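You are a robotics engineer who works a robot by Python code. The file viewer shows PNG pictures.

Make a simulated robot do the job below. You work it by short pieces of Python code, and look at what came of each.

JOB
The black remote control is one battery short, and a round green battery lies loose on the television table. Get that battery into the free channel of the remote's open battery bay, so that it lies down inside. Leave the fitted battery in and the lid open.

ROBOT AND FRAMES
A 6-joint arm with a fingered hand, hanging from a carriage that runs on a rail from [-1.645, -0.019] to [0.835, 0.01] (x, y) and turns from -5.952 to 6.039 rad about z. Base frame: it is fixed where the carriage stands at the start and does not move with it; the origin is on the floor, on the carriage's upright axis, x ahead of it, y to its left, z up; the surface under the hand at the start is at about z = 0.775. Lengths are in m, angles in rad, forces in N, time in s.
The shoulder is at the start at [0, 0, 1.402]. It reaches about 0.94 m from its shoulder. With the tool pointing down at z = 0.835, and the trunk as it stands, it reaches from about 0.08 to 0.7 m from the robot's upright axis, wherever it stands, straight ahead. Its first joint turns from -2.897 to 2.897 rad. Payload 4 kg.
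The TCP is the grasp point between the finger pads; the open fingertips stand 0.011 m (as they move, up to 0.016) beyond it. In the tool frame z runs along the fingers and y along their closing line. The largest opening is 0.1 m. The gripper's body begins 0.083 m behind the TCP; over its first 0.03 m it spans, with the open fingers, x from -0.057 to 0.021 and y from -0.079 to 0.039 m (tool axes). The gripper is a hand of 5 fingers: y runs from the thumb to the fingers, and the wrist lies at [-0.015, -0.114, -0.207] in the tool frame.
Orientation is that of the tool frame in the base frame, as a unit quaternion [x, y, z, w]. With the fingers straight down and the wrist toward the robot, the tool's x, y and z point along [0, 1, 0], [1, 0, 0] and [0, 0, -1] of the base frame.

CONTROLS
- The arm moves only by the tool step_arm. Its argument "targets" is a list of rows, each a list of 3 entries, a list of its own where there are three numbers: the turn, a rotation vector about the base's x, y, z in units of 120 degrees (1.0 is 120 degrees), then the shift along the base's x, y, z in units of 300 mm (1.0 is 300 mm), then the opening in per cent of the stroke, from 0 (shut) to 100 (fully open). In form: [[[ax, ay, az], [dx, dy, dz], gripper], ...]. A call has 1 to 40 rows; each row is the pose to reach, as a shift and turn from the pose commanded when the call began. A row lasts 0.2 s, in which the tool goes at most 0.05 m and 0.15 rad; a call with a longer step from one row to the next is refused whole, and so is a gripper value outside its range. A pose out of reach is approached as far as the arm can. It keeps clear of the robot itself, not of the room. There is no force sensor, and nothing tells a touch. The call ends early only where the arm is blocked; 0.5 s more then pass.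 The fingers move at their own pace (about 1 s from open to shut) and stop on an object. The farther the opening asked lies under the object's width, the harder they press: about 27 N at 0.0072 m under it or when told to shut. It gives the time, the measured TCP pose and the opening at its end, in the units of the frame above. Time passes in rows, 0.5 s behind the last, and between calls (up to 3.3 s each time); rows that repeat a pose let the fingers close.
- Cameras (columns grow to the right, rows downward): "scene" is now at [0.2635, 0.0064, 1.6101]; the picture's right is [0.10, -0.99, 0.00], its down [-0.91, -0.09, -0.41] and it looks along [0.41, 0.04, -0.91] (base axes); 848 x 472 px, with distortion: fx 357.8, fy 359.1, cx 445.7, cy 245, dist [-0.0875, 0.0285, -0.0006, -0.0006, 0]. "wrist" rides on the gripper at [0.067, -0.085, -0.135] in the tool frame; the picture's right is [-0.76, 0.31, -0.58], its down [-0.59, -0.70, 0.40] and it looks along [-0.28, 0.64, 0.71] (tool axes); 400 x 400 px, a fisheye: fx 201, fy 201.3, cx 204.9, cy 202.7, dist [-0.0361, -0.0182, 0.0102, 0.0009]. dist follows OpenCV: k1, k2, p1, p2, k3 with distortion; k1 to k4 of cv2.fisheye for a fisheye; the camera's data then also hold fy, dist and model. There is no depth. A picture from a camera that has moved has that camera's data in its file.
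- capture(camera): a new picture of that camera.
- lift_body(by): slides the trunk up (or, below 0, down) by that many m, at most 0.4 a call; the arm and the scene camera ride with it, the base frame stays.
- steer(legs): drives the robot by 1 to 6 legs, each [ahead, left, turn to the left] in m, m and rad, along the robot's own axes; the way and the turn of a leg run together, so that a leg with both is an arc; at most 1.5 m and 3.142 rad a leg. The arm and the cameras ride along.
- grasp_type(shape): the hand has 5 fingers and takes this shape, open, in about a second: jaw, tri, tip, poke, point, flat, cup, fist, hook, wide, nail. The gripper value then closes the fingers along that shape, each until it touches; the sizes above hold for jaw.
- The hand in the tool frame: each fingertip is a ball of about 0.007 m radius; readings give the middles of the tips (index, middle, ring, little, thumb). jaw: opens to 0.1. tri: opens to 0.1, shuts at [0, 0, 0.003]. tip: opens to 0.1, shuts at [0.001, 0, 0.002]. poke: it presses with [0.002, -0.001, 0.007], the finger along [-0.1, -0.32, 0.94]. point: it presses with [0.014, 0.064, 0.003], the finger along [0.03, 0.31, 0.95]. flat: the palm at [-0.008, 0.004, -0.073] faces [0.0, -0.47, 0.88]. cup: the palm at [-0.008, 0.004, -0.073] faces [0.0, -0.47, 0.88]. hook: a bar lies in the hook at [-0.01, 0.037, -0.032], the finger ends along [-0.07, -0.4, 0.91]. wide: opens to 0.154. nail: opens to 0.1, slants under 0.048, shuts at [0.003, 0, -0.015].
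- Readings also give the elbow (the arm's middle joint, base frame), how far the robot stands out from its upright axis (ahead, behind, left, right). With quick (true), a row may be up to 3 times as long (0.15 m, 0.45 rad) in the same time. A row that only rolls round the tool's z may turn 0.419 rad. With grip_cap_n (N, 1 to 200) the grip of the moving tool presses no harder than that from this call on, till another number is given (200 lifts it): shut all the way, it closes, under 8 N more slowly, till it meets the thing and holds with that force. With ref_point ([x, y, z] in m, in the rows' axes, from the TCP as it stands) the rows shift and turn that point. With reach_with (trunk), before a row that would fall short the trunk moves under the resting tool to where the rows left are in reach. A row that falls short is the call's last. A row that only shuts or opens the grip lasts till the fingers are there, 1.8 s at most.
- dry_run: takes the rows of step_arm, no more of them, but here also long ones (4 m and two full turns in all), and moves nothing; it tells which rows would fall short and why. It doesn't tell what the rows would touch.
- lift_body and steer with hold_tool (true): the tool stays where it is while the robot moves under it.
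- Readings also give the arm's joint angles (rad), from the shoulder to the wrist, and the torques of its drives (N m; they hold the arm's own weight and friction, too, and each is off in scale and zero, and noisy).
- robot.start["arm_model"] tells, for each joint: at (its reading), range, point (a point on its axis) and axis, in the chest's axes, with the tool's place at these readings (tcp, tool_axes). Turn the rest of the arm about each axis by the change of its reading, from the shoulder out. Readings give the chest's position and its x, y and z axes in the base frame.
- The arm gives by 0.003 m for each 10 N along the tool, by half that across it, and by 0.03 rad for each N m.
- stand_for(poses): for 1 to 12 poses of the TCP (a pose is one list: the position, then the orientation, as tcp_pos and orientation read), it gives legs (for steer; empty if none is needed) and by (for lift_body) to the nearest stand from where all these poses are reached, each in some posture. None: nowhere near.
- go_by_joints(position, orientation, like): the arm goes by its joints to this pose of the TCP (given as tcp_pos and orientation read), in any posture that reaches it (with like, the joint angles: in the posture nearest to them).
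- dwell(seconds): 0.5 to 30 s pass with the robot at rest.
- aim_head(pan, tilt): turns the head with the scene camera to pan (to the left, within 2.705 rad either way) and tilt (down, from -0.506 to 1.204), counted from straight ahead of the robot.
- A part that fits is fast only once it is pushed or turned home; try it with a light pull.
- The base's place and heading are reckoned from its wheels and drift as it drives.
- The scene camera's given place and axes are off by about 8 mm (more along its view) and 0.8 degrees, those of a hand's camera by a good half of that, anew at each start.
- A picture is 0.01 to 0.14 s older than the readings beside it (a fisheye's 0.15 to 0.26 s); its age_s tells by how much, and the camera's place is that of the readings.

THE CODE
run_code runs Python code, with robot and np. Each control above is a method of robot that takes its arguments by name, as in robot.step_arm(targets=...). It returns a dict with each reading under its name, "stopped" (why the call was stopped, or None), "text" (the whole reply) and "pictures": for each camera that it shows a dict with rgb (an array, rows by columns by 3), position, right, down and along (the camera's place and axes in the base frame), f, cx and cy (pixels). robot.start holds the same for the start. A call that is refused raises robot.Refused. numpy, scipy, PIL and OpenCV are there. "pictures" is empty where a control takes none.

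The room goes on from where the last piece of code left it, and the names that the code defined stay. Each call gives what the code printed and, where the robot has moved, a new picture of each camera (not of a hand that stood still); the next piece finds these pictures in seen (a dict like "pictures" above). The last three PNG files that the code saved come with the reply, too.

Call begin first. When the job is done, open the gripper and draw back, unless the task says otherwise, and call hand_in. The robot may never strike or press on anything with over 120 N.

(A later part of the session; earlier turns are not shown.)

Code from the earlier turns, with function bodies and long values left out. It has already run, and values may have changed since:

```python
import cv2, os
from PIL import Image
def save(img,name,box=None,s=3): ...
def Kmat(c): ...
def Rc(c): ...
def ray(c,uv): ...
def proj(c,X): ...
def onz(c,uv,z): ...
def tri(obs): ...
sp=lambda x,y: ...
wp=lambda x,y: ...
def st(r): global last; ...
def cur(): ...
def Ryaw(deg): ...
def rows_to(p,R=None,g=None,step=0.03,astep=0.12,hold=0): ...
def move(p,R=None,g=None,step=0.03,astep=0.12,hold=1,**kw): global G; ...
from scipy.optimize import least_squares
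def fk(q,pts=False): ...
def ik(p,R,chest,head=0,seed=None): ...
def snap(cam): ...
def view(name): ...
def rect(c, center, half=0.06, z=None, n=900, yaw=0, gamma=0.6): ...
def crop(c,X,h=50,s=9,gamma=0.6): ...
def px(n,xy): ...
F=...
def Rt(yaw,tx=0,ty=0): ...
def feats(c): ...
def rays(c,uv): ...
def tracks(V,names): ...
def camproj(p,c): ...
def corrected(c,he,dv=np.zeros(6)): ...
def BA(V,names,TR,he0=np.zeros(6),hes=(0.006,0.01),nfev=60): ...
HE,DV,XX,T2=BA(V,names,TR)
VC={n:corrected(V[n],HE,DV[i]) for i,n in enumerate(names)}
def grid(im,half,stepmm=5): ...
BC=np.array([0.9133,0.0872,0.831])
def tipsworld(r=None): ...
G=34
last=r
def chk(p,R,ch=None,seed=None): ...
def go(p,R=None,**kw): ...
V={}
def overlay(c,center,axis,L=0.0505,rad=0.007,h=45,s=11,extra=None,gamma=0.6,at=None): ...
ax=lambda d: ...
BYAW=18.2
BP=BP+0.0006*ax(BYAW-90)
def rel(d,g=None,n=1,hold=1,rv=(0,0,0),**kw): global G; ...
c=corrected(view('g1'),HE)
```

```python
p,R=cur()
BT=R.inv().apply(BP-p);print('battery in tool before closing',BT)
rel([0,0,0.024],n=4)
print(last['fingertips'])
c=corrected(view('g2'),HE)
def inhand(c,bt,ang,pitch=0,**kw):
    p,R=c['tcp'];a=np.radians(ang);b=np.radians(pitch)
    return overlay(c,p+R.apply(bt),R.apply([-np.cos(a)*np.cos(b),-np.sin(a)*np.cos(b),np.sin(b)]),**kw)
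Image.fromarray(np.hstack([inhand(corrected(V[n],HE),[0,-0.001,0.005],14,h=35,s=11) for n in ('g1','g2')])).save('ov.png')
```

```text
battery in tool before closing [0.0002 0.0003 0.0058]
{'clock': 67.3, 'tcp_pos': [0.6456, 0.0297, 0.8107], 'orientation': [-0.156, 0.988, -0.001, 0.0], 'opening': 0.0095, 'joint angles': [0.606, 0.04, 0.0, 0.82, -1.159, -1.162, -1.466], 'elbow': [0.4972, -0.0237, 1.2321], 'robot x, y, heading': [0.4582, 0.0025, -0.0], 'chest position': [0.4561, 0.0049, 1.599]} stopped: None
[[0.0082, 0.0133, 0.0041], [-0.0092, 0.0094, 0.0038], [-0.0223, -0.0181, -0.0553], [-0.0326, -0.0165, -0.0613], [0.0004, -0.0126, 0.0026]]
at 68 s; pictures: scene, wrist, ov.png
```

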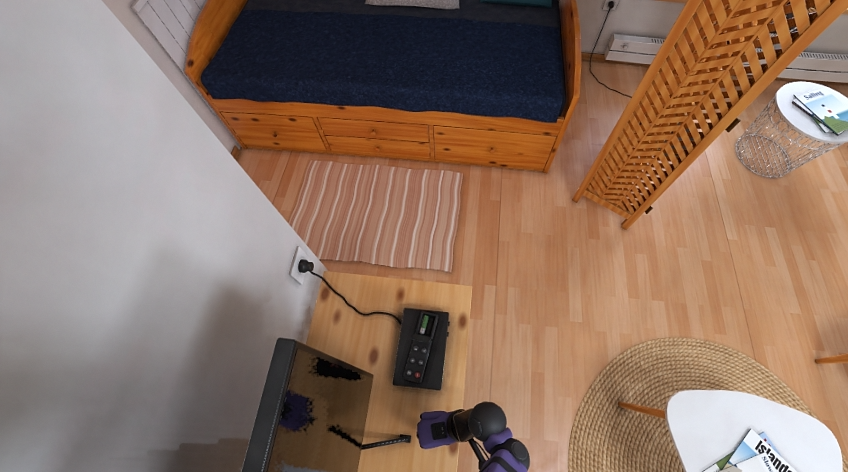

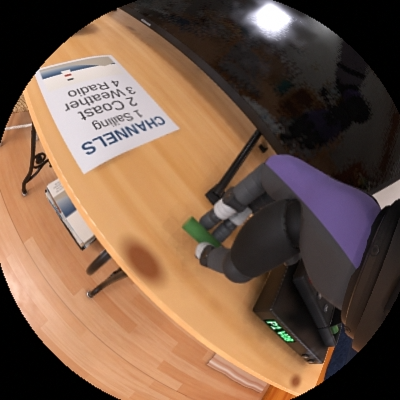

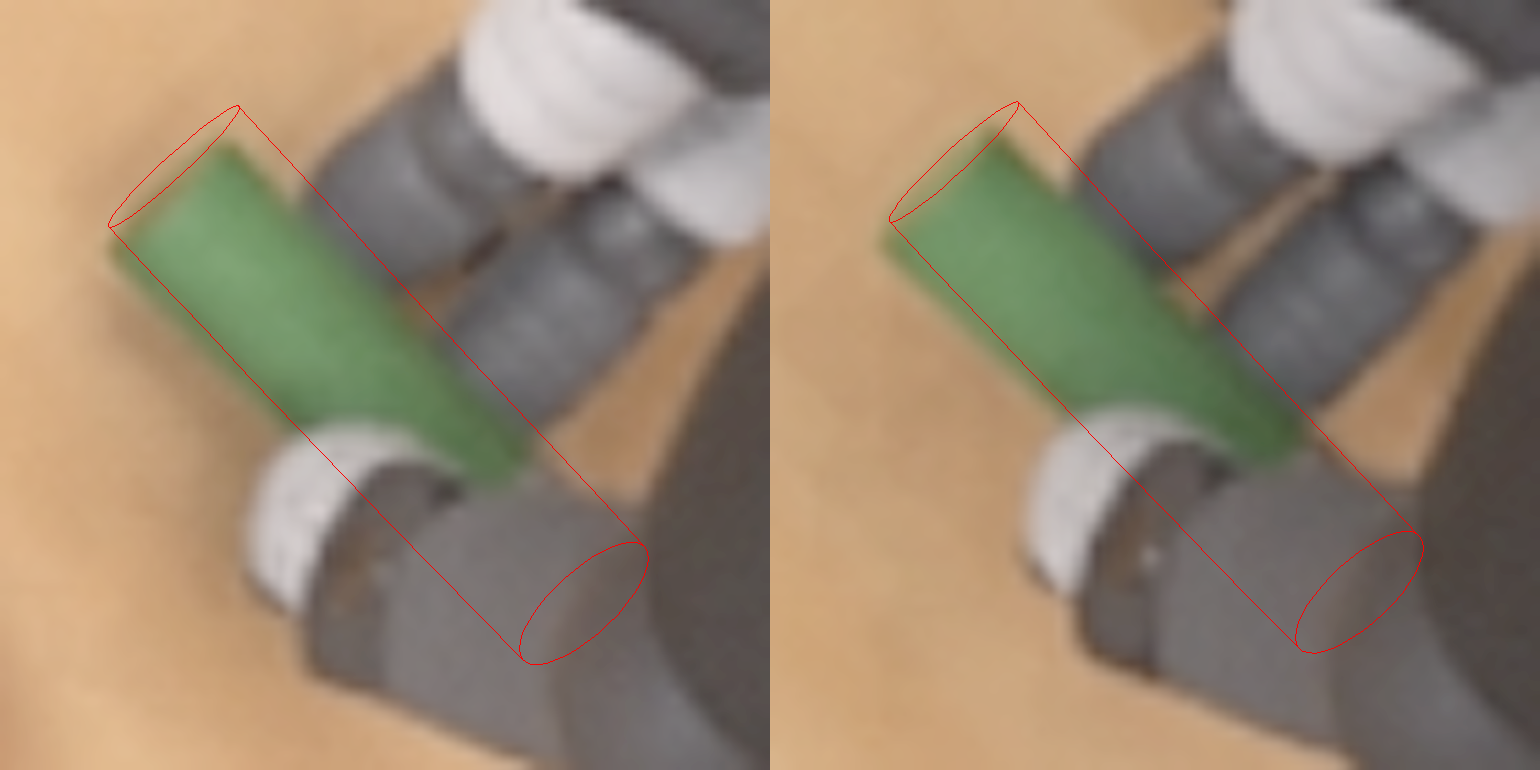

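```python
from scipy.ndimage import gaussian_filter
def greenness(rgb):
    f=rgb.astype(float);return (f[...,1]-f[...,0])/(f.sum(-1)/3+15)
def cylmask(c,u0,v0,n,A,B,rad,ss=3):
    g=(np.arange(n*ss)+.5)/ss-.5;U,Vv=np.meshgrid(u0+g,v0+g)
    key=(u0,v0,n,ss)
    if key not in RC:
        q=cv2.fisheye.undistortPoints(np.c_[U.ravel(),Vv.ravel()].reshape(-1,1,2),Kmat(c),np.array(c['dist']))[:,0]
        d=np.c_[q,np.ones(len(q))];RC[key]=d/np.linalg.norm(d,axis=1,keepdims=True)
    return RC[key]
RC={}
def edgepts(c,center,h=32,lo=None):
    u,v=np.round(proj(c,center)[0]).astype(int)
    im=c['rgb'][v-h:v+h,u-h:u+h].astype(np.float32)
    return im,(u-h,v-h)
def planeview(c,center,yaw,half=0.035,n=700,gamma=0.7): return grid(rect(c,center,half,n=n,yaw=yaw,gamma=gamma),half)
c7=corrected(V['p7'],HE);cg1=corrected(V['g1'],HE);cg2=corrected(V['g2'],HE)
dz=cg2['position']-cg1['position'];print(dz,c7['position'],cg1['position'])
Image.fromarray(np.hstack([planeview(c7,BP,18.2),planeview(cg1,BP,4.2),planeview(cg2,BP+dz,4.2)])).save('top.png')
```

```text
[-0.0013 -0.0013  0.0243] [ 0.6048 -0.0803  0.9231] [ 0.6059 -0.0785  0.9205]
at 68 s; pictures: none, as the robot has not moved
```

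View /workdir/runs/start0/top.png

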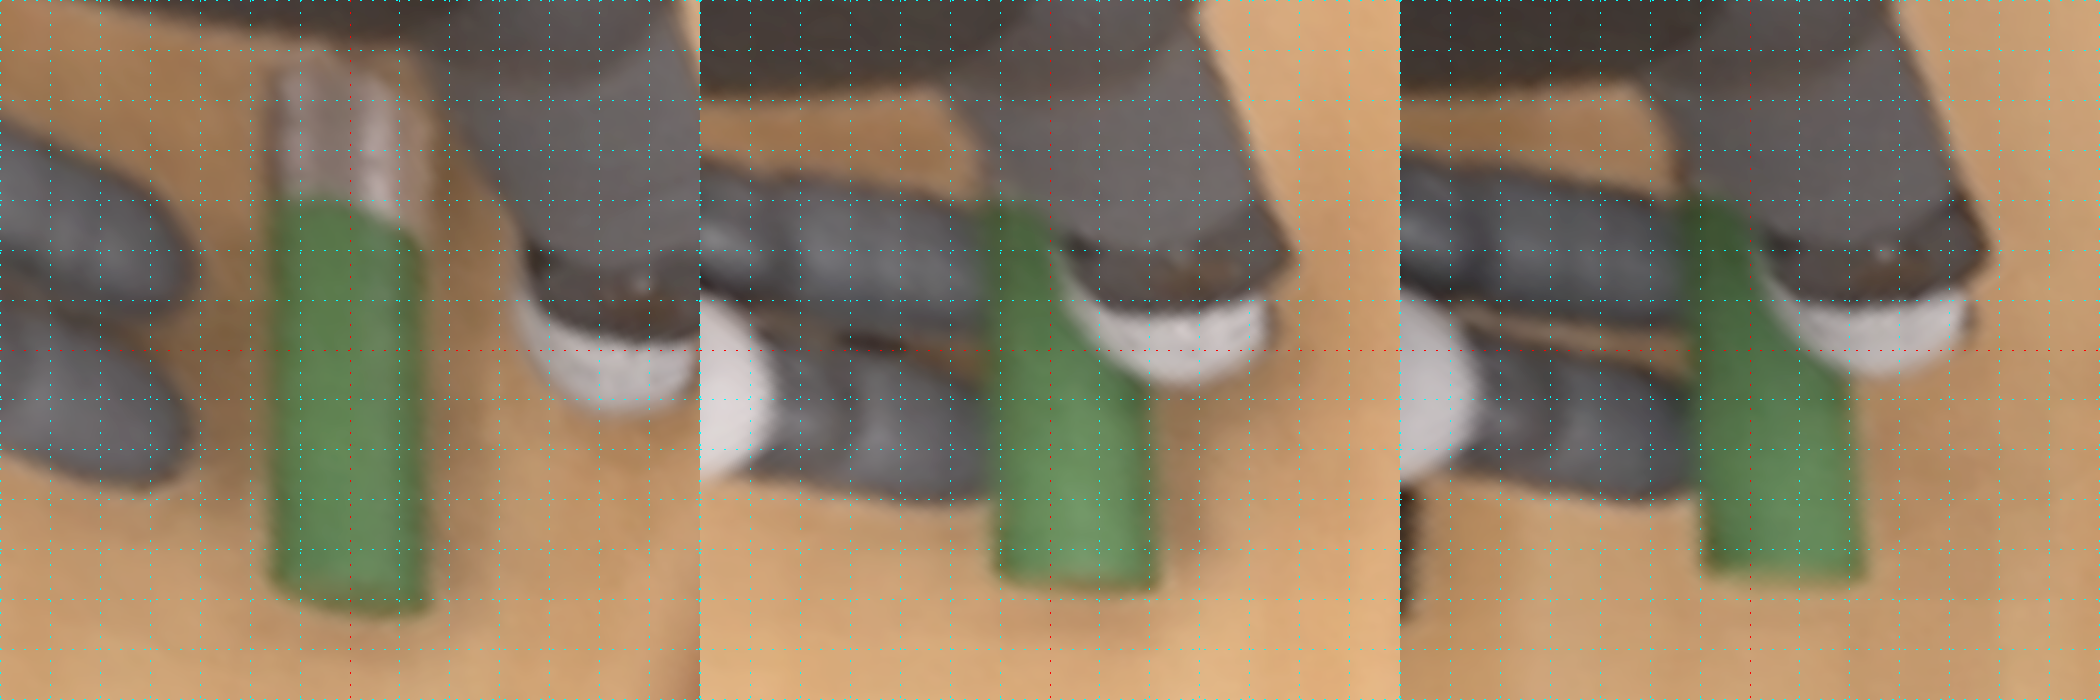

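```python
ctr=BP+dz
E=ctr-0.0228*ax(4.2)+0.0035*ax(4.2-90);A=ax(7.8)
E_cam=Rc(cg2).T@(E-cg2['position']);A_cam=Rc(cg2).T@A
def held(c):
    a=Rc(c)@A_cam;e=c['position']+Rc(c)@E_cam;return e+0.02525*a,a
Image.fromarray(overlay(cg2,*held(cg2),h=35,s=12)).save('ov.png')
p,R=cg2['tcp'];print(R.inv().apply(held(cg2)[0]-p),R.inv().apply(A))
for p,yw in [([0.68,0.0,0.86],85),([0.72,-0.01,0.88],80)]: chk(p,Ryaw(yw))
for cx in (0.62,0.65):
  for p,yw in [([0.912,0.079,0.84],93),([0.912,0.079,0.87],93),([0.92,0.079,0.90],90),([0.92,0.0,0.89],85),([0.97,0.1,0.90],85)]: chk(p,Ryaw(yw),[cx,0.007,1.62])
```

```text
[ 0.0003 -0.0024  0.0044] [-0.9844 -0.1761  0.    ]
[0.68 0.   0.86] q [ 0.79  0.01  0.    1.05 -1.44 -1.09 -0.96] err 0.0 elbow [ 0.484 -0.023  1.228] wr [ 0.624 -0.164  1.072]
[ 0.72 -0.01  0.88] q [ 0.74  0.07  0.    1.06 -1.47 -1.03 -0.79] err 0.0003 elbow [ 0.502 -0.037  1.231] wr [ 0.657 -0.178  1.09 ]
[0.912 0.079 0.84 ] q [ 0.34  0.2   0.    0.66 -1.02 -0.86 -1.16] err 0.0 elbow [ 0.725 -0.031  1.264] wr [ 0.881 -0.086  1.073]
[0.912 0.079 0.87 ] q [ 0.36  0.15  0.    0.86 -1.18 -0.93 -0.97] err 0.0 elbow [ 0.706 -0.026  1.258] wr [ 0.884 -0.093  1.093]
[0.92  0.079 0.9  ] q [ 0.37  0.12  0.    1.01 -1.32 -0.95 -0.76] err 0.0 elbow [ 0.696 -0.023  1.256] wr [ 0.891 -0.099  1.115]
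[0.92 0.   0.89] q [ 0.61  0.18  0.    0.87 -1.33 -1.   -0.92] err 0.0 elbow [ 0.705 -0.053  1.262] wr [ 0.868 -0.168  1.106]
[0.97 0.1  0.9 ] q [ 0.26  0.21  0.    0.91 -1.16 -0.87 -0.74] err 0.0 elbow [ 0.729 -0.023  1.264] wr [ 0.929 -0.077  1.121]
[0.912 0.079 0.84 ] q [ 0.39  0.1   0.    0.79 -1.07 -0.9  -1.14] err 0.0 elbow [ 0.721 -0.022  1.255] wr [ 0.88  -0.087  1.07 ]
[0.912 0.079 0.87 ] q [ 0.41  0.06  0.    0.96 -1.24 -0.96 -0.95] err 0.0 elbow [ 0.706 -0.017  1.252] wr [ 0.884 -0.093  1.09 ]
[0.92  0.079 0.9  ] q [ 0.42  0.04  0.    1.1  -1.38 -0.98 -0.74] err 0.0 elbow [ 0.698 -0.014  1.251] wr [ 0.891 -0.1    1.113]
[0.92 0.   0.89] q [ 0.68  0.11  0.    0.97 -1.4  -1.04 -0.89] err 0.0 elbow [ 0.71  -0.042  1.255] wr [ 0.868 -0.168  1.103]
[0.97 0.1  0.9 ] q [ 0.29  0.12  0.    1.02 -1.22 -0.89 -0.7 ] err 0.0 elbow [ 0.728 -0.017  1.256] wr [ 0.93  -0.078  1.118]
at 68 s; pictures: ov.png
```

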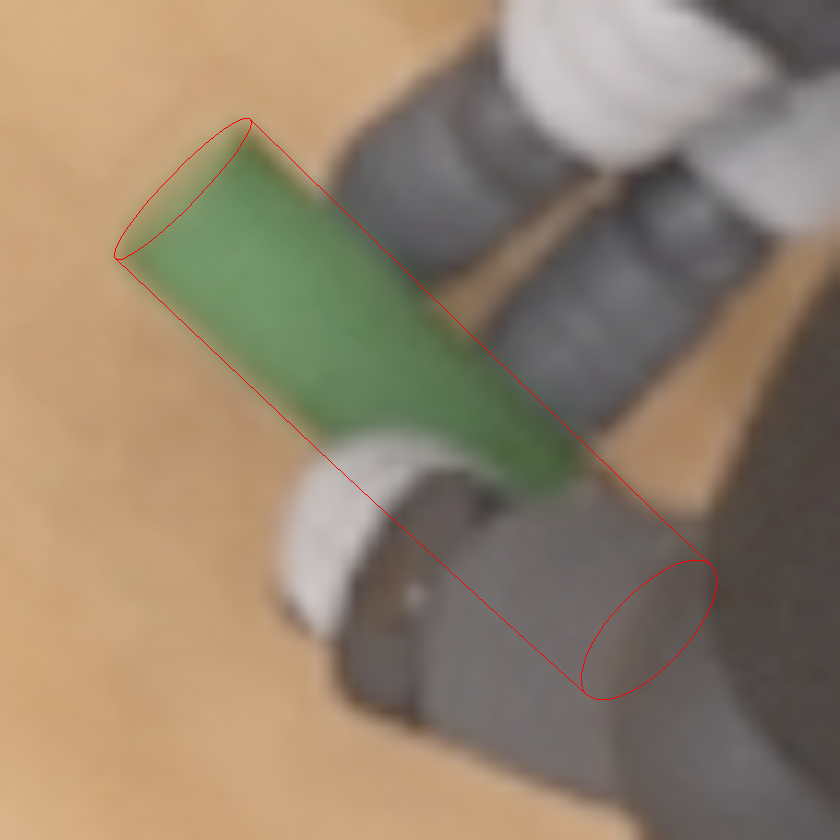

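View /workdir/runs/start0/ov.png

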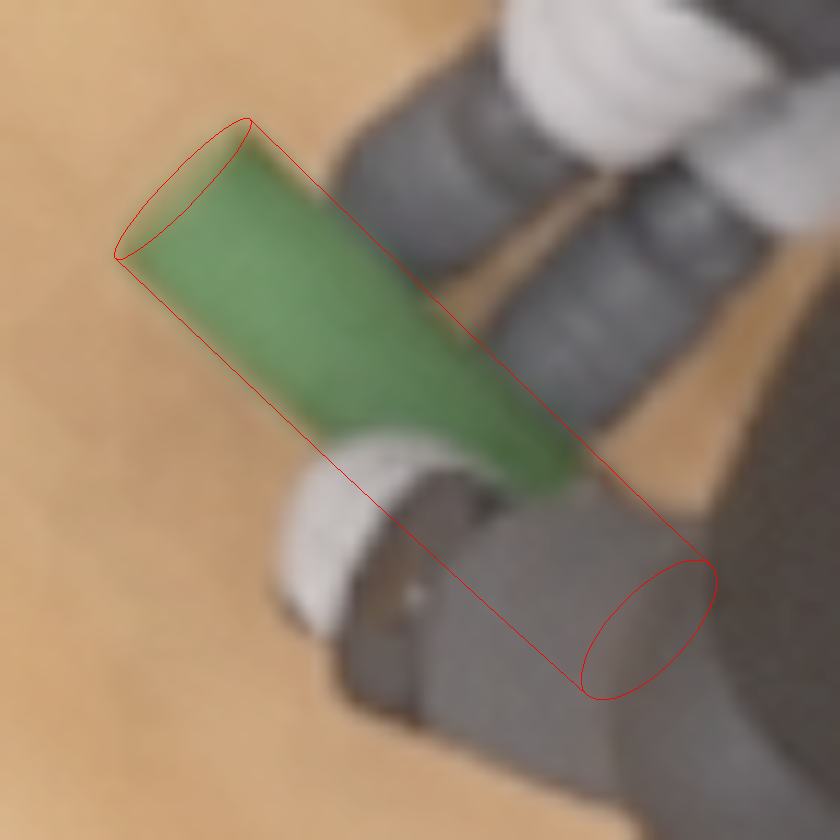

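```python
print('lid top right',tri([(VC['b'],px('b',(105,615))),(VC['c'],px('c',(135,150)))]))
print('lid top left',tri([(VC['b'],px('b',(40,185))),(VC['a'],px('a',(10,795)))]))
go([0.67,0.02,0.85],Ryaw(95),step=0.012,astep=0.06)
go([0.72,0.01,0.875],Ryaw(82),step=0.012,astep=0.06)
st(robot.lift_body(by=0.022))
st(robot.steer(legs=[[0.19,0.0022,0]]))
c=corrected(view('q1'),HE)
Image.fromarray(overlay(c,*held(c),h=35,s=12)).save('ov.png');print(last['fingertips'])
```

```text
lid top right (array([0.8543, 0.072 , 0.8982]), [array([ 0.0212, -0.0082]), array([-0.0217, -0.0084])])
lid top left (array([0.8613, 0.1161, 0.9001]), [array([-0.2691, -0.2561]), array([ 0.3871, -0.006 ])])
{'clock': 69.2, 'tcp_pos': [0.6693, 0.0202, 0.8496], 'orientation': [-0.042, 0.999, -0.001, 0.001], 'opening': 0.0096, 'joint angles': [0.695, 0.016, 0.0, 0.995, -1.417, -1.122, -1.061], 'elbow': [0.4884, -0.0249, 1.2286], 'robot x, y, heading': [0.4582, 0.0025, -0.0], 'chest position': [0.4562, 0.0048, 1.599]} stopped: None
{'clock': 70.7, 'tcp_pos': [0.7195, 0.0092, 0.875], 'orientation': [0.065, 0.998, 0.002, -0.002], 'opening': 0.0096, 'joint angles': [0.67, 0.059, 0.0, 1.054, -1.433, -1.021, -0.805], 'elbow': [0.5002, -0.0308, 1.2286], 'robot x, y, heading': [0.4582, 0.0024, -0.0], 'chest position': [0.4561, 0.0049, 1.599]} stopped: None
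{'clock': 71.6, 'tcp_pos': [0.7199, 0.0093, 0.8963], 'orientation': [0.064, 0.998, 0.002, -0.002], 'opening': 0.0096, 'joint angles': [0.67, 0.059, 0.0, 1.054, -1.435, -1.021, -0.803], 'elbow': [0.5047, -0.0311, 1.2542], 'robot x, y, heading': [0.4582, 0.0025, -0.0], 'chest position': [0.4564, 0.0052, 1.6191]} stopped: None
{'clock': 73.4, 'tcp_pos': [0.9094, 0.013, 0.8966], 'orientation': [0.063, 0.998, 0.002, -0.002], 'opening': 0.0098, 'joint angles': [0.67, 0.059, 0.0, 1.054, -1.436, -1.021, -0.801], 'elbow': [0.6925, -0.0306, 1.2527], 'robot x, y, heading': [0.6444, 0.0108, 0.004], 'chest position': [0.6451, 0.0068, 1.6188]} stopped: None
[[0.0082, 0.0133, 0.0041], [-0.008, 0.0086, 0.0036], [-0.0225, -0.0185, -0.055], [-0.0318, -0.0169, -0.0635], [0.0005, -0.0134, 0.0028]]
at 74 s; pictures: scene, wrist, ov.png
```

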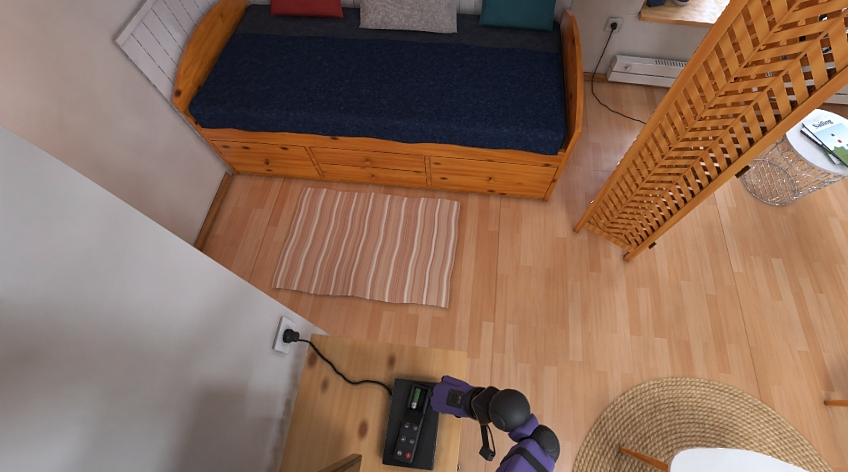

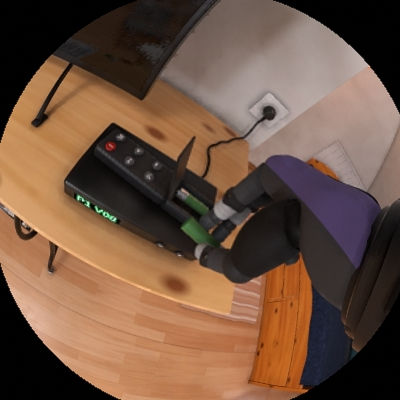

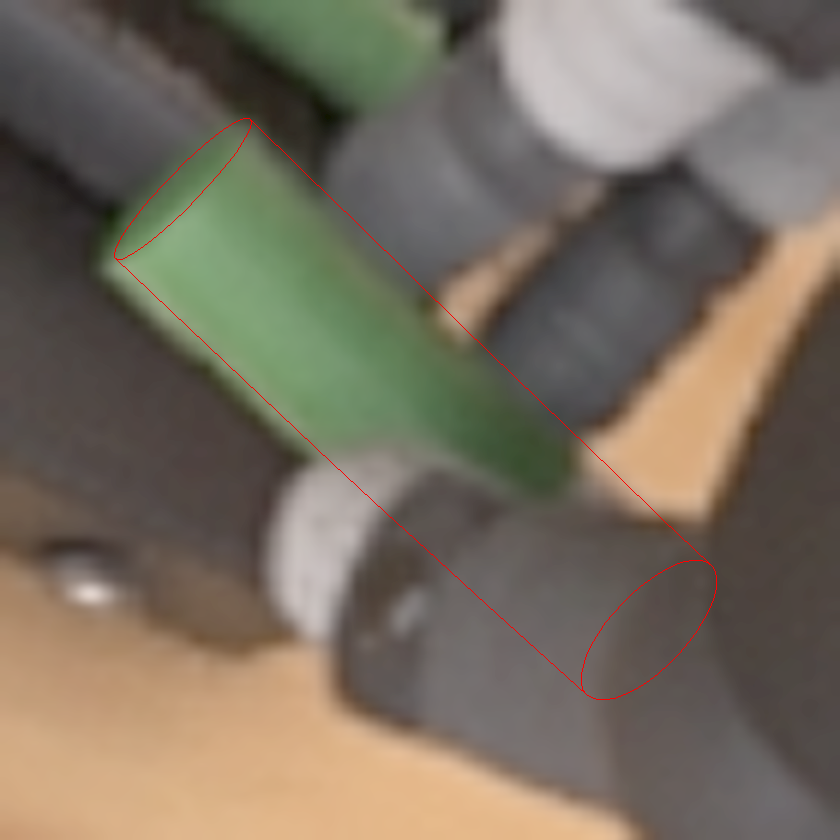

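```python
FTM={n:feats(VC[n]) for n in VC}
MD=[];MX=[];MI=[]
for i,(t,X) in enumerate(zip(T2,XX)):
    if i<len(F): continue
    for n,uv in t.items():
        for k in np.where(np.abs(FTM[n][0]-uv).max(1)<1e-6)[0]:
            MD.append(FTM[n][1][k]);MX.append(X);MI.append(i)
MD=np.array(MD);MX=np.array(MX);MI=np.array(MI)
def localize(c0,verbose=True):
    c=corrected(c0,HE);uv,d=feats(c)
    pr=proj(c,MX);D=np.sqrt(np.maximum(0,2-2*d@MD.T));D[np.linalg.norm(uv[:,None]-pr[None],axis=2)>9]=9
    j=D.argmin(1);ok=D.min(1)<0.45;U=uv[ok];X=MX[j[ok]]
    def res(x):
        e=(proj(corrected(c,np.zeros(6),x),X)-U)/0.35;nr=np.linalg.norm(e,axis=1,keepdims=True)+1e-9
        return np.r_[(e*np.sqrt(4*np.log1p(nr**2/4))/nr).ravel(),x/np.repeat([0.006,0.008],3)]
    x=least_squares(lambda x:(proj(corrected(c,np.zeros(6),x),X)-U).ravel(),np.zeros(6),loss='soft_l1',x_scale=1e-3).x
    s=least_squares(res,x,x_scale=1e-3);c2=corrected(c,np.zeros(6),s.x)
    e=np.linalg.norm(proj(c2,X)-U,axis=1);nearm=np.linalg.norm(X-BC,axis=1)<0.2
    if verbose: print('loc n',ok.sum(),'inl',(e<0.8).sum(),'near inl',((e<0.8)&nearm).sum(),'of',nearm.sum(),'d',s.x,'sd',np.sqrt(np.diag(np.linalg.inv(s.jac.T@s.jac)))[:3])
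    c2['dv']=s.x;return c2
BY=-7.8
BC=np.array([0.9133,0.0872,0.831])+0.0003*ax(BY)+0.0003*ax(BY-90)
def bayl(u,v,z): return np.array([BC[0],BC[1],z])+u*ax(BY)+v*ax(BY+90)
def baylines(): 
    def seg(a,b): return np.linspace(a,b,8)
    cs=[bayl(.0275,.0177,.8305),bayl(.0275,-.0177,.8305),bayl(-.0275,-.0177,.8305),bayl(-.0275,.0177,.8305)]
    return [seg(cs[i],cs[(i+1)%4]) for i in range(4)]
cq=localize(V['q1'])
go([0.95,0.085,0.90],Ryaw(90),step=0.015,astep=0.06)
c=localize(view('q2'))
Image.fromarray(overlay(c,*held(c),h=55,s=9,extra=baylines(),at=BC)).save('ov.png')
Image.fromarray(grid(rect(c,BC,0.04,n=800,yaw=BY,gamma=0.5),0.04)).save('top.png')
```

```text
loc n 163 inl 68 near inl 9 of 22 d [ 0.0001 -0.0011  0.0015  0.0006  0.0015 -0.0023] sd [0.0002 0.0004 0.0005]
{'clock': 75.5, 'tcp_pos': [0.9522, 0.0847, 0.9015], 'orientation': [0.003, 1.0, -0.002, 0.0], 'opening': 0.0096, 'joint angles': [0.353, 0.127, 0.0, 1.009, -1.307, -0.948, -0.742], 'elbow': [0.7242, -0.0212, 1.2546], 'robot x, y, heading': [0.6437, 0.0074, 0.008], 'chest position': [0.6455, 0.0079, 1.6195]} stopped: None
loc n 223 inl 87 near inl 31 of 77 d [ 0.     -0.001   0.0008  0.0011  0.0015 -0.0014] sd [0.0002 0.0002 0.0003]
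at 76 s; pictures: scene, wrist, ov.png, top.png
```

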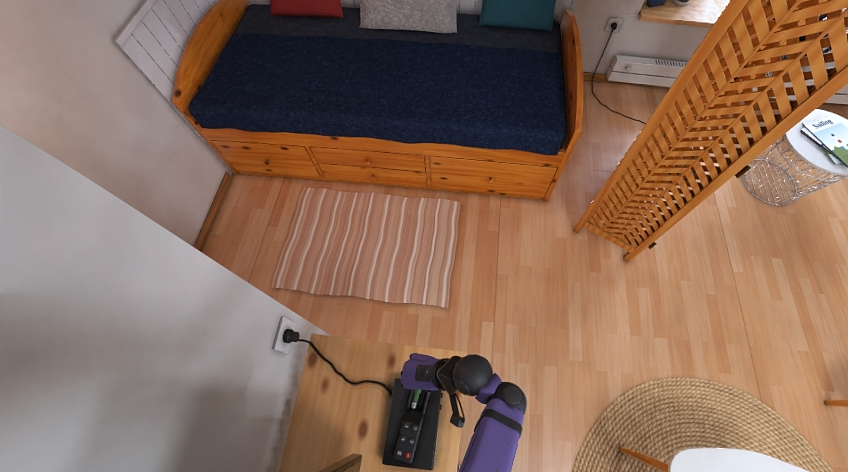

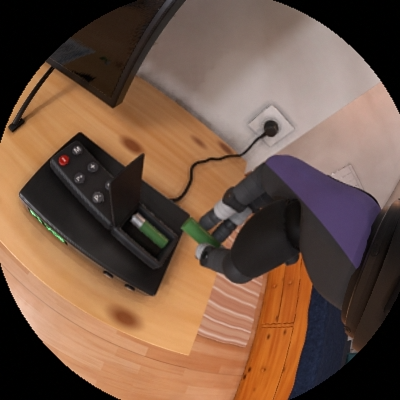

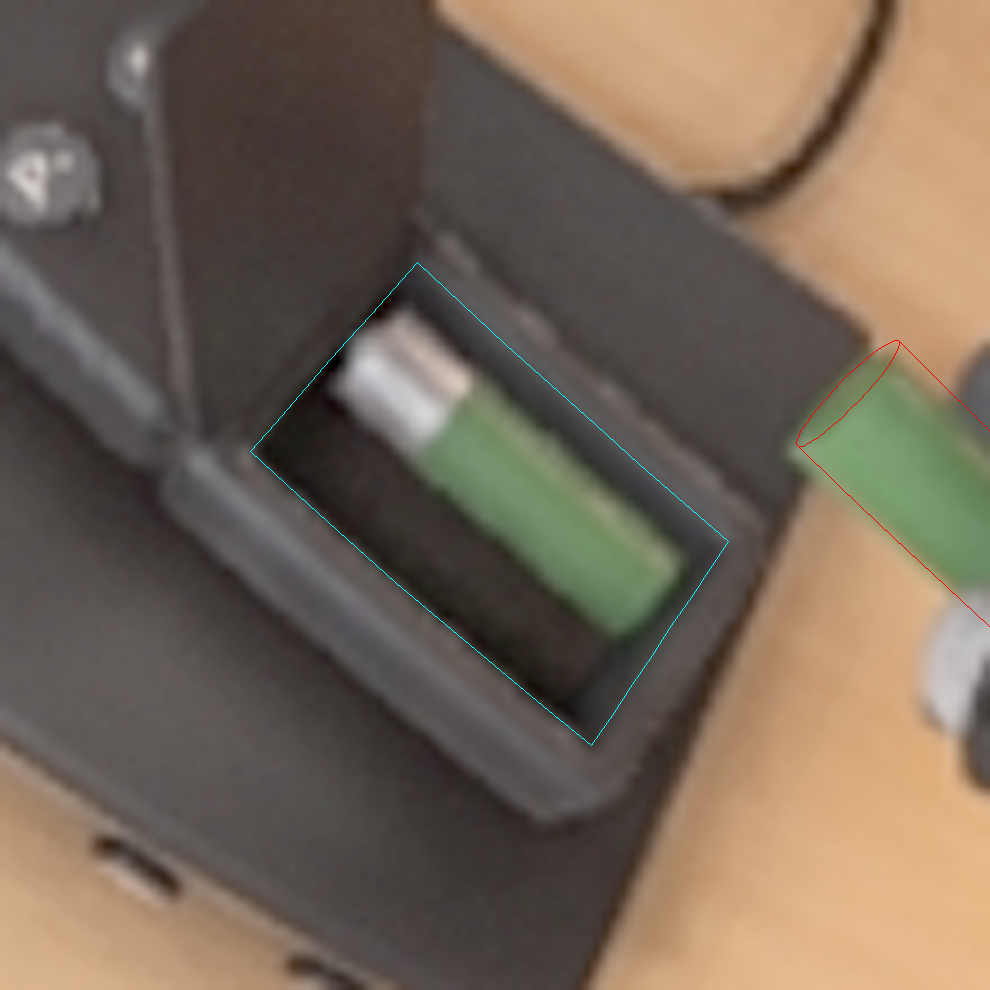

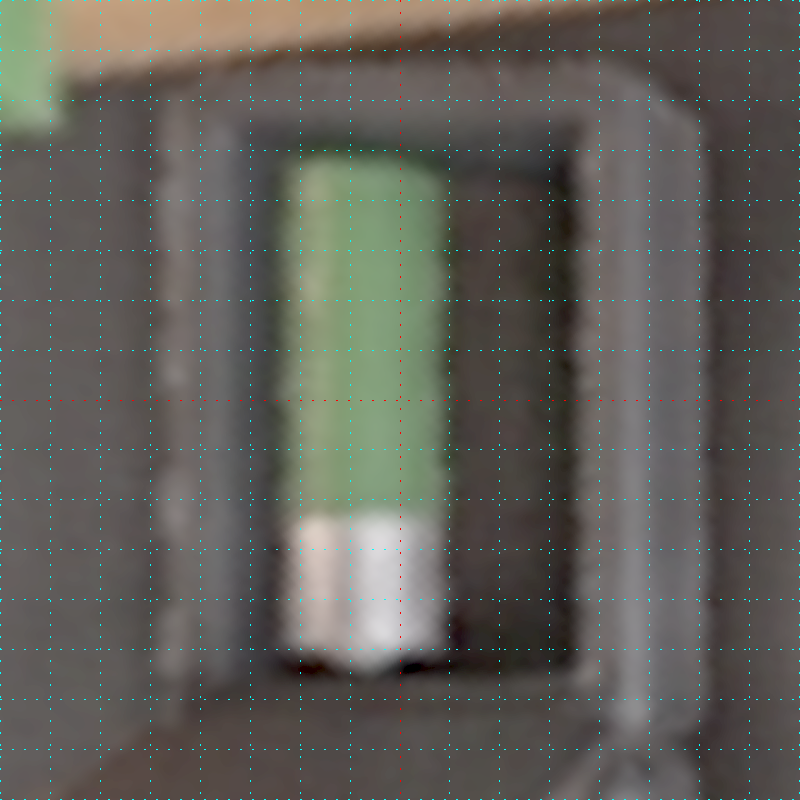

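```python
def err(c,u=0.0003,v=-0.0087,z=0.8352,dy=-1.5):
    m,a=held(c);d=bayl(u,v,z)-m;yaw=np.degrees(np.arctan2(a[1],a[0]))
    print('battery in bay frame: along %.1f left %.1f z %.4f yaw %.1f'%((m-BC)@ax(BY)*1e3,(m-BC)@ax(BY+90)*1e3,m[2],yaw-BY))
    return d,np.radians(BY+dy-yaw)
E_cam=E_cam+Rc(c).T@(0.0008*ax(BY-90))
d,dy=err(c)
rel([d[0],d[1],-0.025],rv=(0,0,dy),n=5)
rel([0,0,d[2]+0.025+0.02],n=3)
c=localize(view('q3'));err(c)
m,a=held(c)
Image.fromarray(overlay(c,m,a,h=50,s=10,extra=baylines(),at=BC)).save('ov.png')
Image.fromarray(planeview(c,m,np.degrees(np.arctan2(a[1],a[0])))).save('top.png')
```

```text
battery in bay frame: along 38.2 left -1.4 z 0.8980 yaw -2.7
{'clock': 77.5, 'tcp_pos': [0.9136, 0.0822, 0.8749], 'orientation': [-0.007, 1.0, 0.0, -0.001], 'opening': 0.0096, 'joint angles': [0.4, 0.054, 0.0, 0.995, -1.241, -0.948, -0.899], 'elbow': [0.6984, -0.0142, 1.2526], 'robot x, y, heading': [0.6438, 0.0074, 0.008], 'chest position': [0.6456, 0.008, 1.6195]} stopped: None
{'clock': 78.5, 'tcp_pos': [0.9135, 0.0822, 0.8572], 'orientation': [-0.007, 1.0, 0.0, -0.001], 'opening': 0.0096, 'joint angles': [0.389, 0.072, 0.0, 0.908, -1.148, -0.918, -1.002], 'elbow': [0.7046, -0.0152, 1.2521], 'robot x, y, heading': [0.6438, 0.0075, 0.008], 'chest position': [0.6456, 0.008, 1.6195]} stopped: None
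loc n 167 inl 62 near inl 16 of 40 d [-0.0012  0.0007 -0.0008  0.0027  0.      0.0003] sd [0.0002 0.0002 0.0003]
battery in bay frame: along 0.1 left -7.5 z 0.8533 yaw -1.6
at 79 s; pictures: scene, wrist, ov.png, top.png
```

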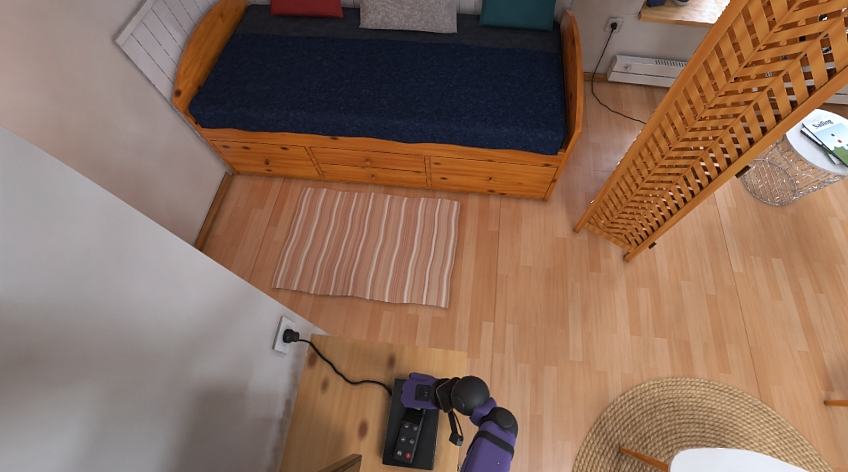

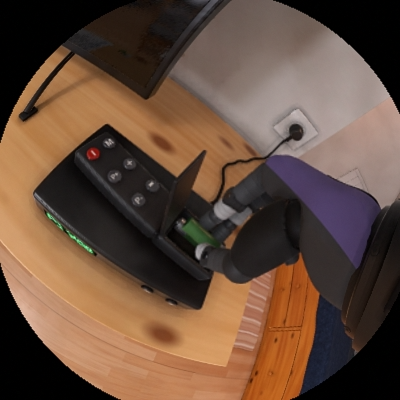

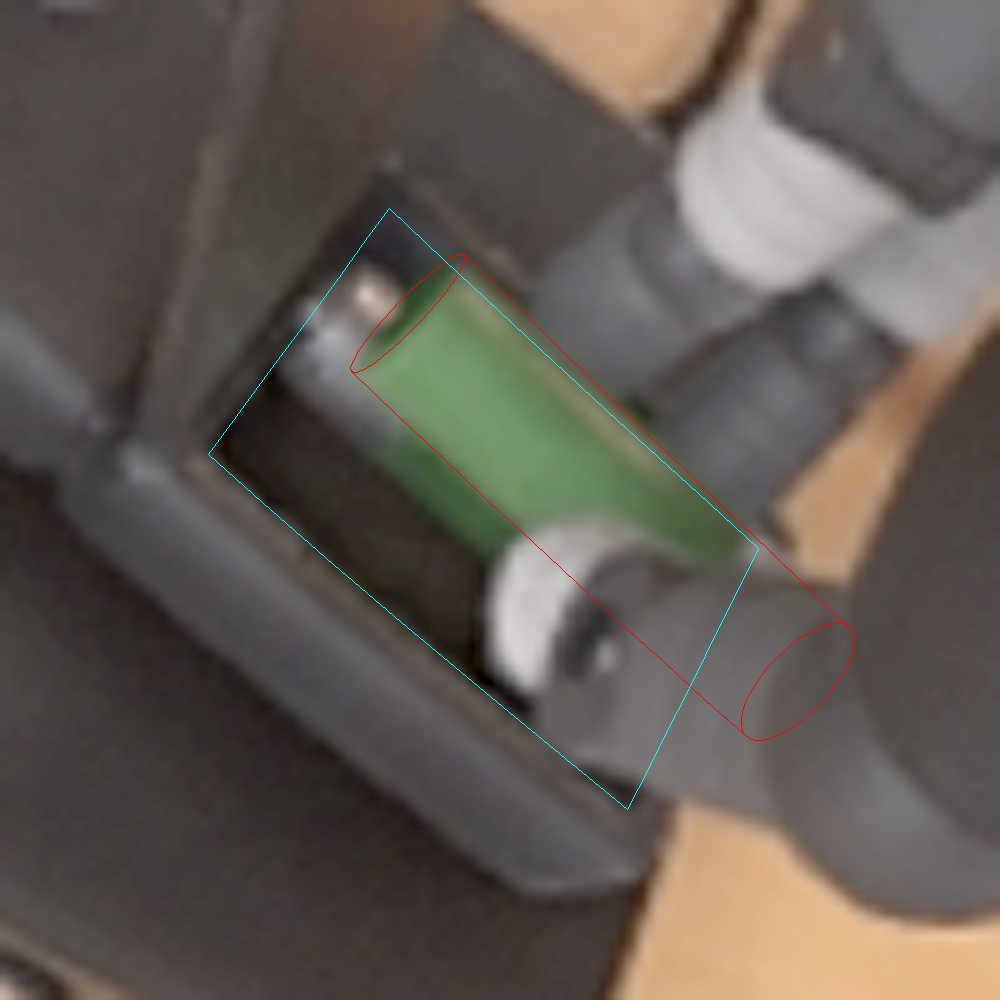

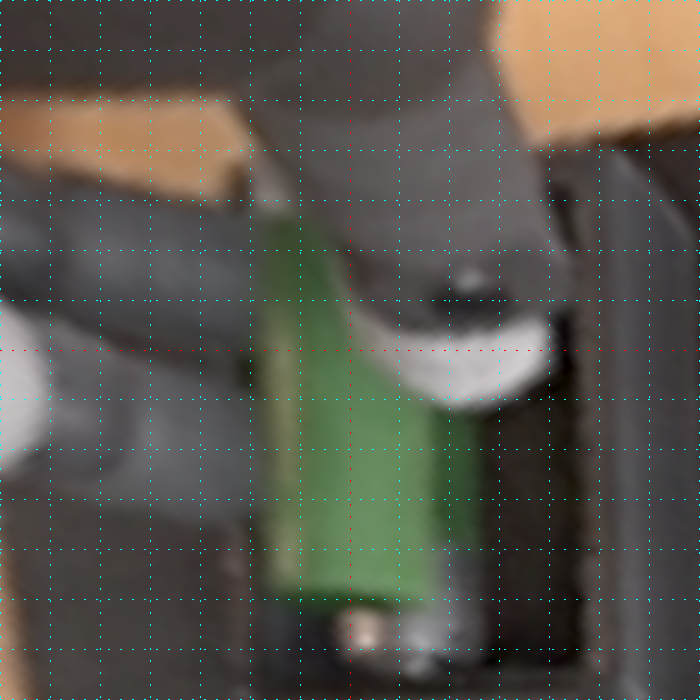

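```python
d,dy=err(c,z=0.839)
rel(d,n=5)
c=localize(view('q4'));err(c)
m,a=held(c)
Image.fromarray(overlay(c,m,a,h=50,s=10,extra=baylines(),at=BC)).save('ov.png')
Image.fromarray(planeview(c,BC,BY,half=0.04,n=800,gamma=0.5)).save('top.png')
print(tipsworld(),last['joint torques'])
```

```text
battery in bay frame: along 0.1 left -7.5 z 0.8533 yaw -1.6
{'clock': 80.3, 'tcp_pos': [0.9131, 0.0812, 0.8417], 'orientation': [-0.007, 1.0, 0.0, -0.001], 'opening': 0.0122, 'joint angles': [0.386, 0.094, 0.0, 0.824, -1.077, -0.888, -1.089], 'elbow': [0.7121, -0.0207, 1.2535], 'robot x, y, heading': [0.6437, 0.0074, 0.008], 'chest position': [0.6456, 0.008, 1.6196]} stopped: None
loc n 158 inl 55 near inl 13 of 33 d [-0.0001 -0.0004 -0.0016  0.0009  0.0012 -0.0011] sd [0.0002 0.0002 0.0003]
battery in bay frame: along -0.4 left -9.5 z 0.8391 yaw -1.7
[[0.9039 0.0929 0.8386]
 [0.9221 0.0908 0.8379]
 [0.936  0.063  0.8967]
 [0.9453 0.0647 0.9051]
 [0.9128 0.0678 0.8389]] [-1.04, 6.87, -0.47, 4.24, -1.06, 0.3, 0.01]
at 81 s; pictures: scene, wrist, ov.png, top.png
```

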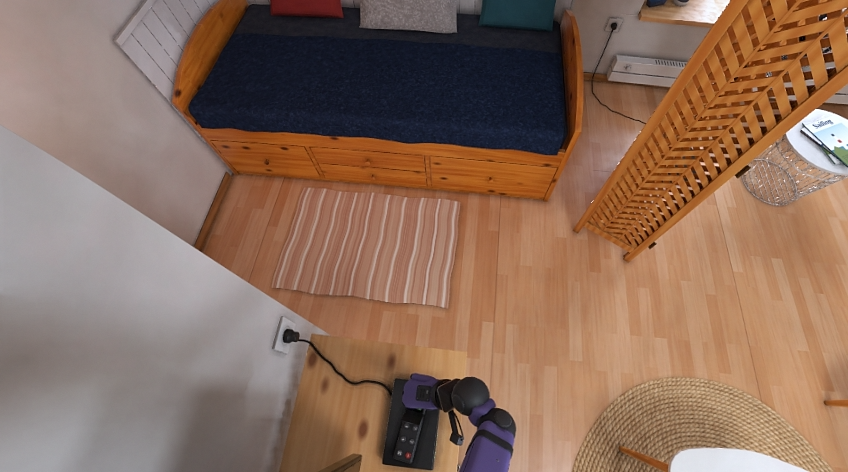

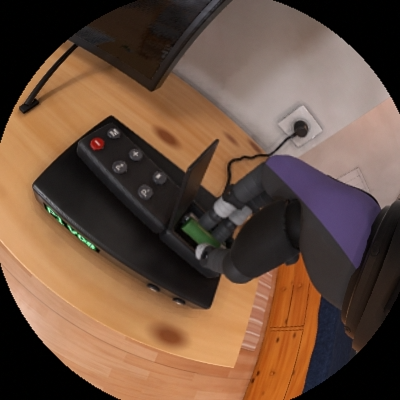

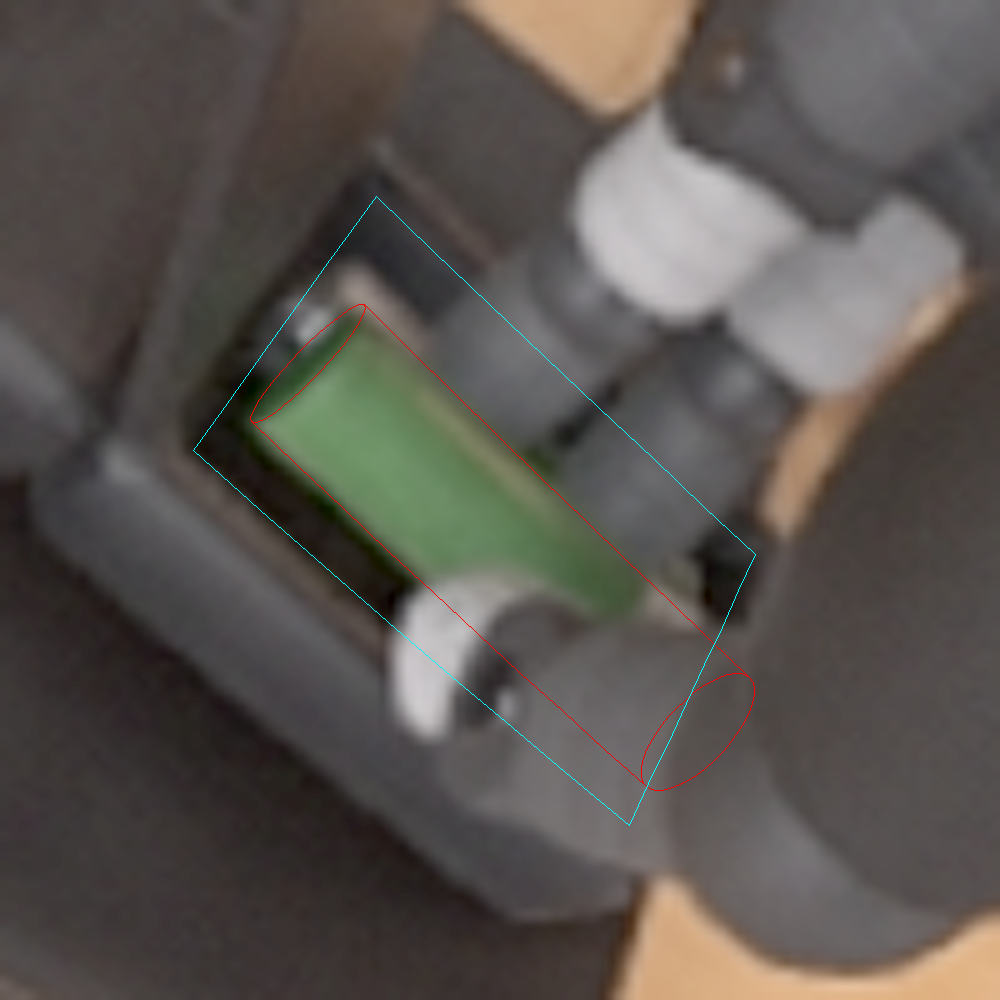

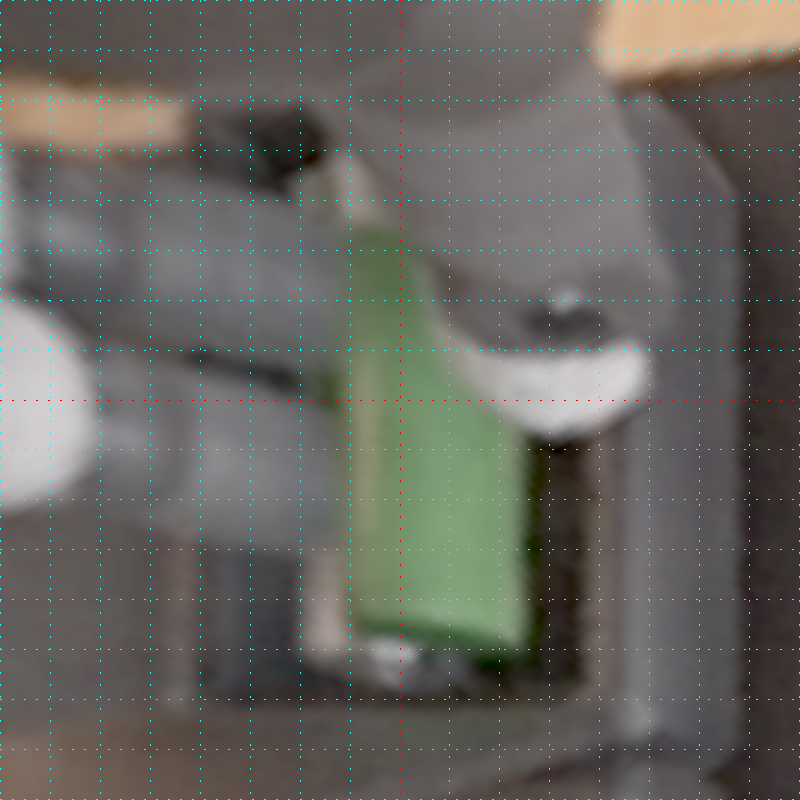

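```python
rel(0.0003*ax(BY)+0.0005*ax(BY+90)+np.array([0,0,-0.0022]),n=2)
c=localize(view('q5'));err(c)
m,a=held(c)
im1=overlay(c,m,a,h=50,s=8,extra=baylines(),at=BC)
al=(m-BC)@ax(BY);lf=(m-BC)@ax(BY+90)
if abs(al)<0.0013 and abs(lf+0.009)<0.002:
    rel([0,0,0],g=26,hold=3)
    c=localize(view('q6'))
    im2=overlay(c,bayl(0,-0.0087,0.821),ax(BY),h=50,s=8,extra=baylines(),at=BC)
    Image.fromarray(np.hstack([im1,im2])).save('ov.png')
    rel([0,0,0.03],n=5)
else: Image.fromarray(im1).save('ov.png')
```

```text
{'clock': 81.6, 'tcp_pos': [0.9128, 0.0815, 0.843], 'orientation': [-0.007, 1.0, -0.002, 0.0], 'opening': 0.012, 'joint angles': [0.38, 0.096, 0.0, 0.822, -1.07, -0.888, -1.091], 'elbow': [0.7143, -0.0183, 1.2551], 'robot x, y, heading': [0.6437, 0.0075, 0.008], 'chest position': [0.6455, 0.0078, 1.6196]} stopped: None
loc n 171 inl 73 near inl 21 of 46 d [-0.0012 -0.0008 -0.0006  0.0014  0.0014 -0.    ] sd [0.0001 0.0002 0.0002]
battery in bay frame: along 0.7 left -9.4 z 0.8389 yaw -1.6
{'clock': 84.2, 'tcp_pos': [0.9128, 0.0832, 0.842], 'orientation': [-0.006, 1.0, 0.002, 0.0], 'opening': 0.0263, 'joint angles': [0.382, 0.099, 0.0, 0.81, -1.07, -0.881, -1.098], 'elbow': [0.7139, -0.0207, 1.2544], 'robot x, y, heading': [0.6438, 0.0074, 0.008], 'chest position': [0.6456, 0.008, 1.6195]} stopped: None
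loc n 171 inl 74 near inl 19 of 41 d [-0.0018 -0.0011 -0.0014  0.0055  0.0008 -0.0032] sd [0.0001 0.0002 0.0003]
{'clock': 86.6, 'tcp_pos': [0.9116, 0.082, 0.8711], 'orientation': [-0.007, 1.0, 0.0, -0.001], 'opening': 0.0261, 'joint angles': [0.403, 0.056, 0.0, 0.979, -1.222, -0.946, -0.923], 'elbow': [0.6963, -0.0167, 1.2534], 'robot x, y, heading': [0.6438, 0.0074, 0.008], 'chest position': [0.6455, 0.008, 1.6195]} stopped: None
at 87 s; pictures: scene, wrist, ov.png
```

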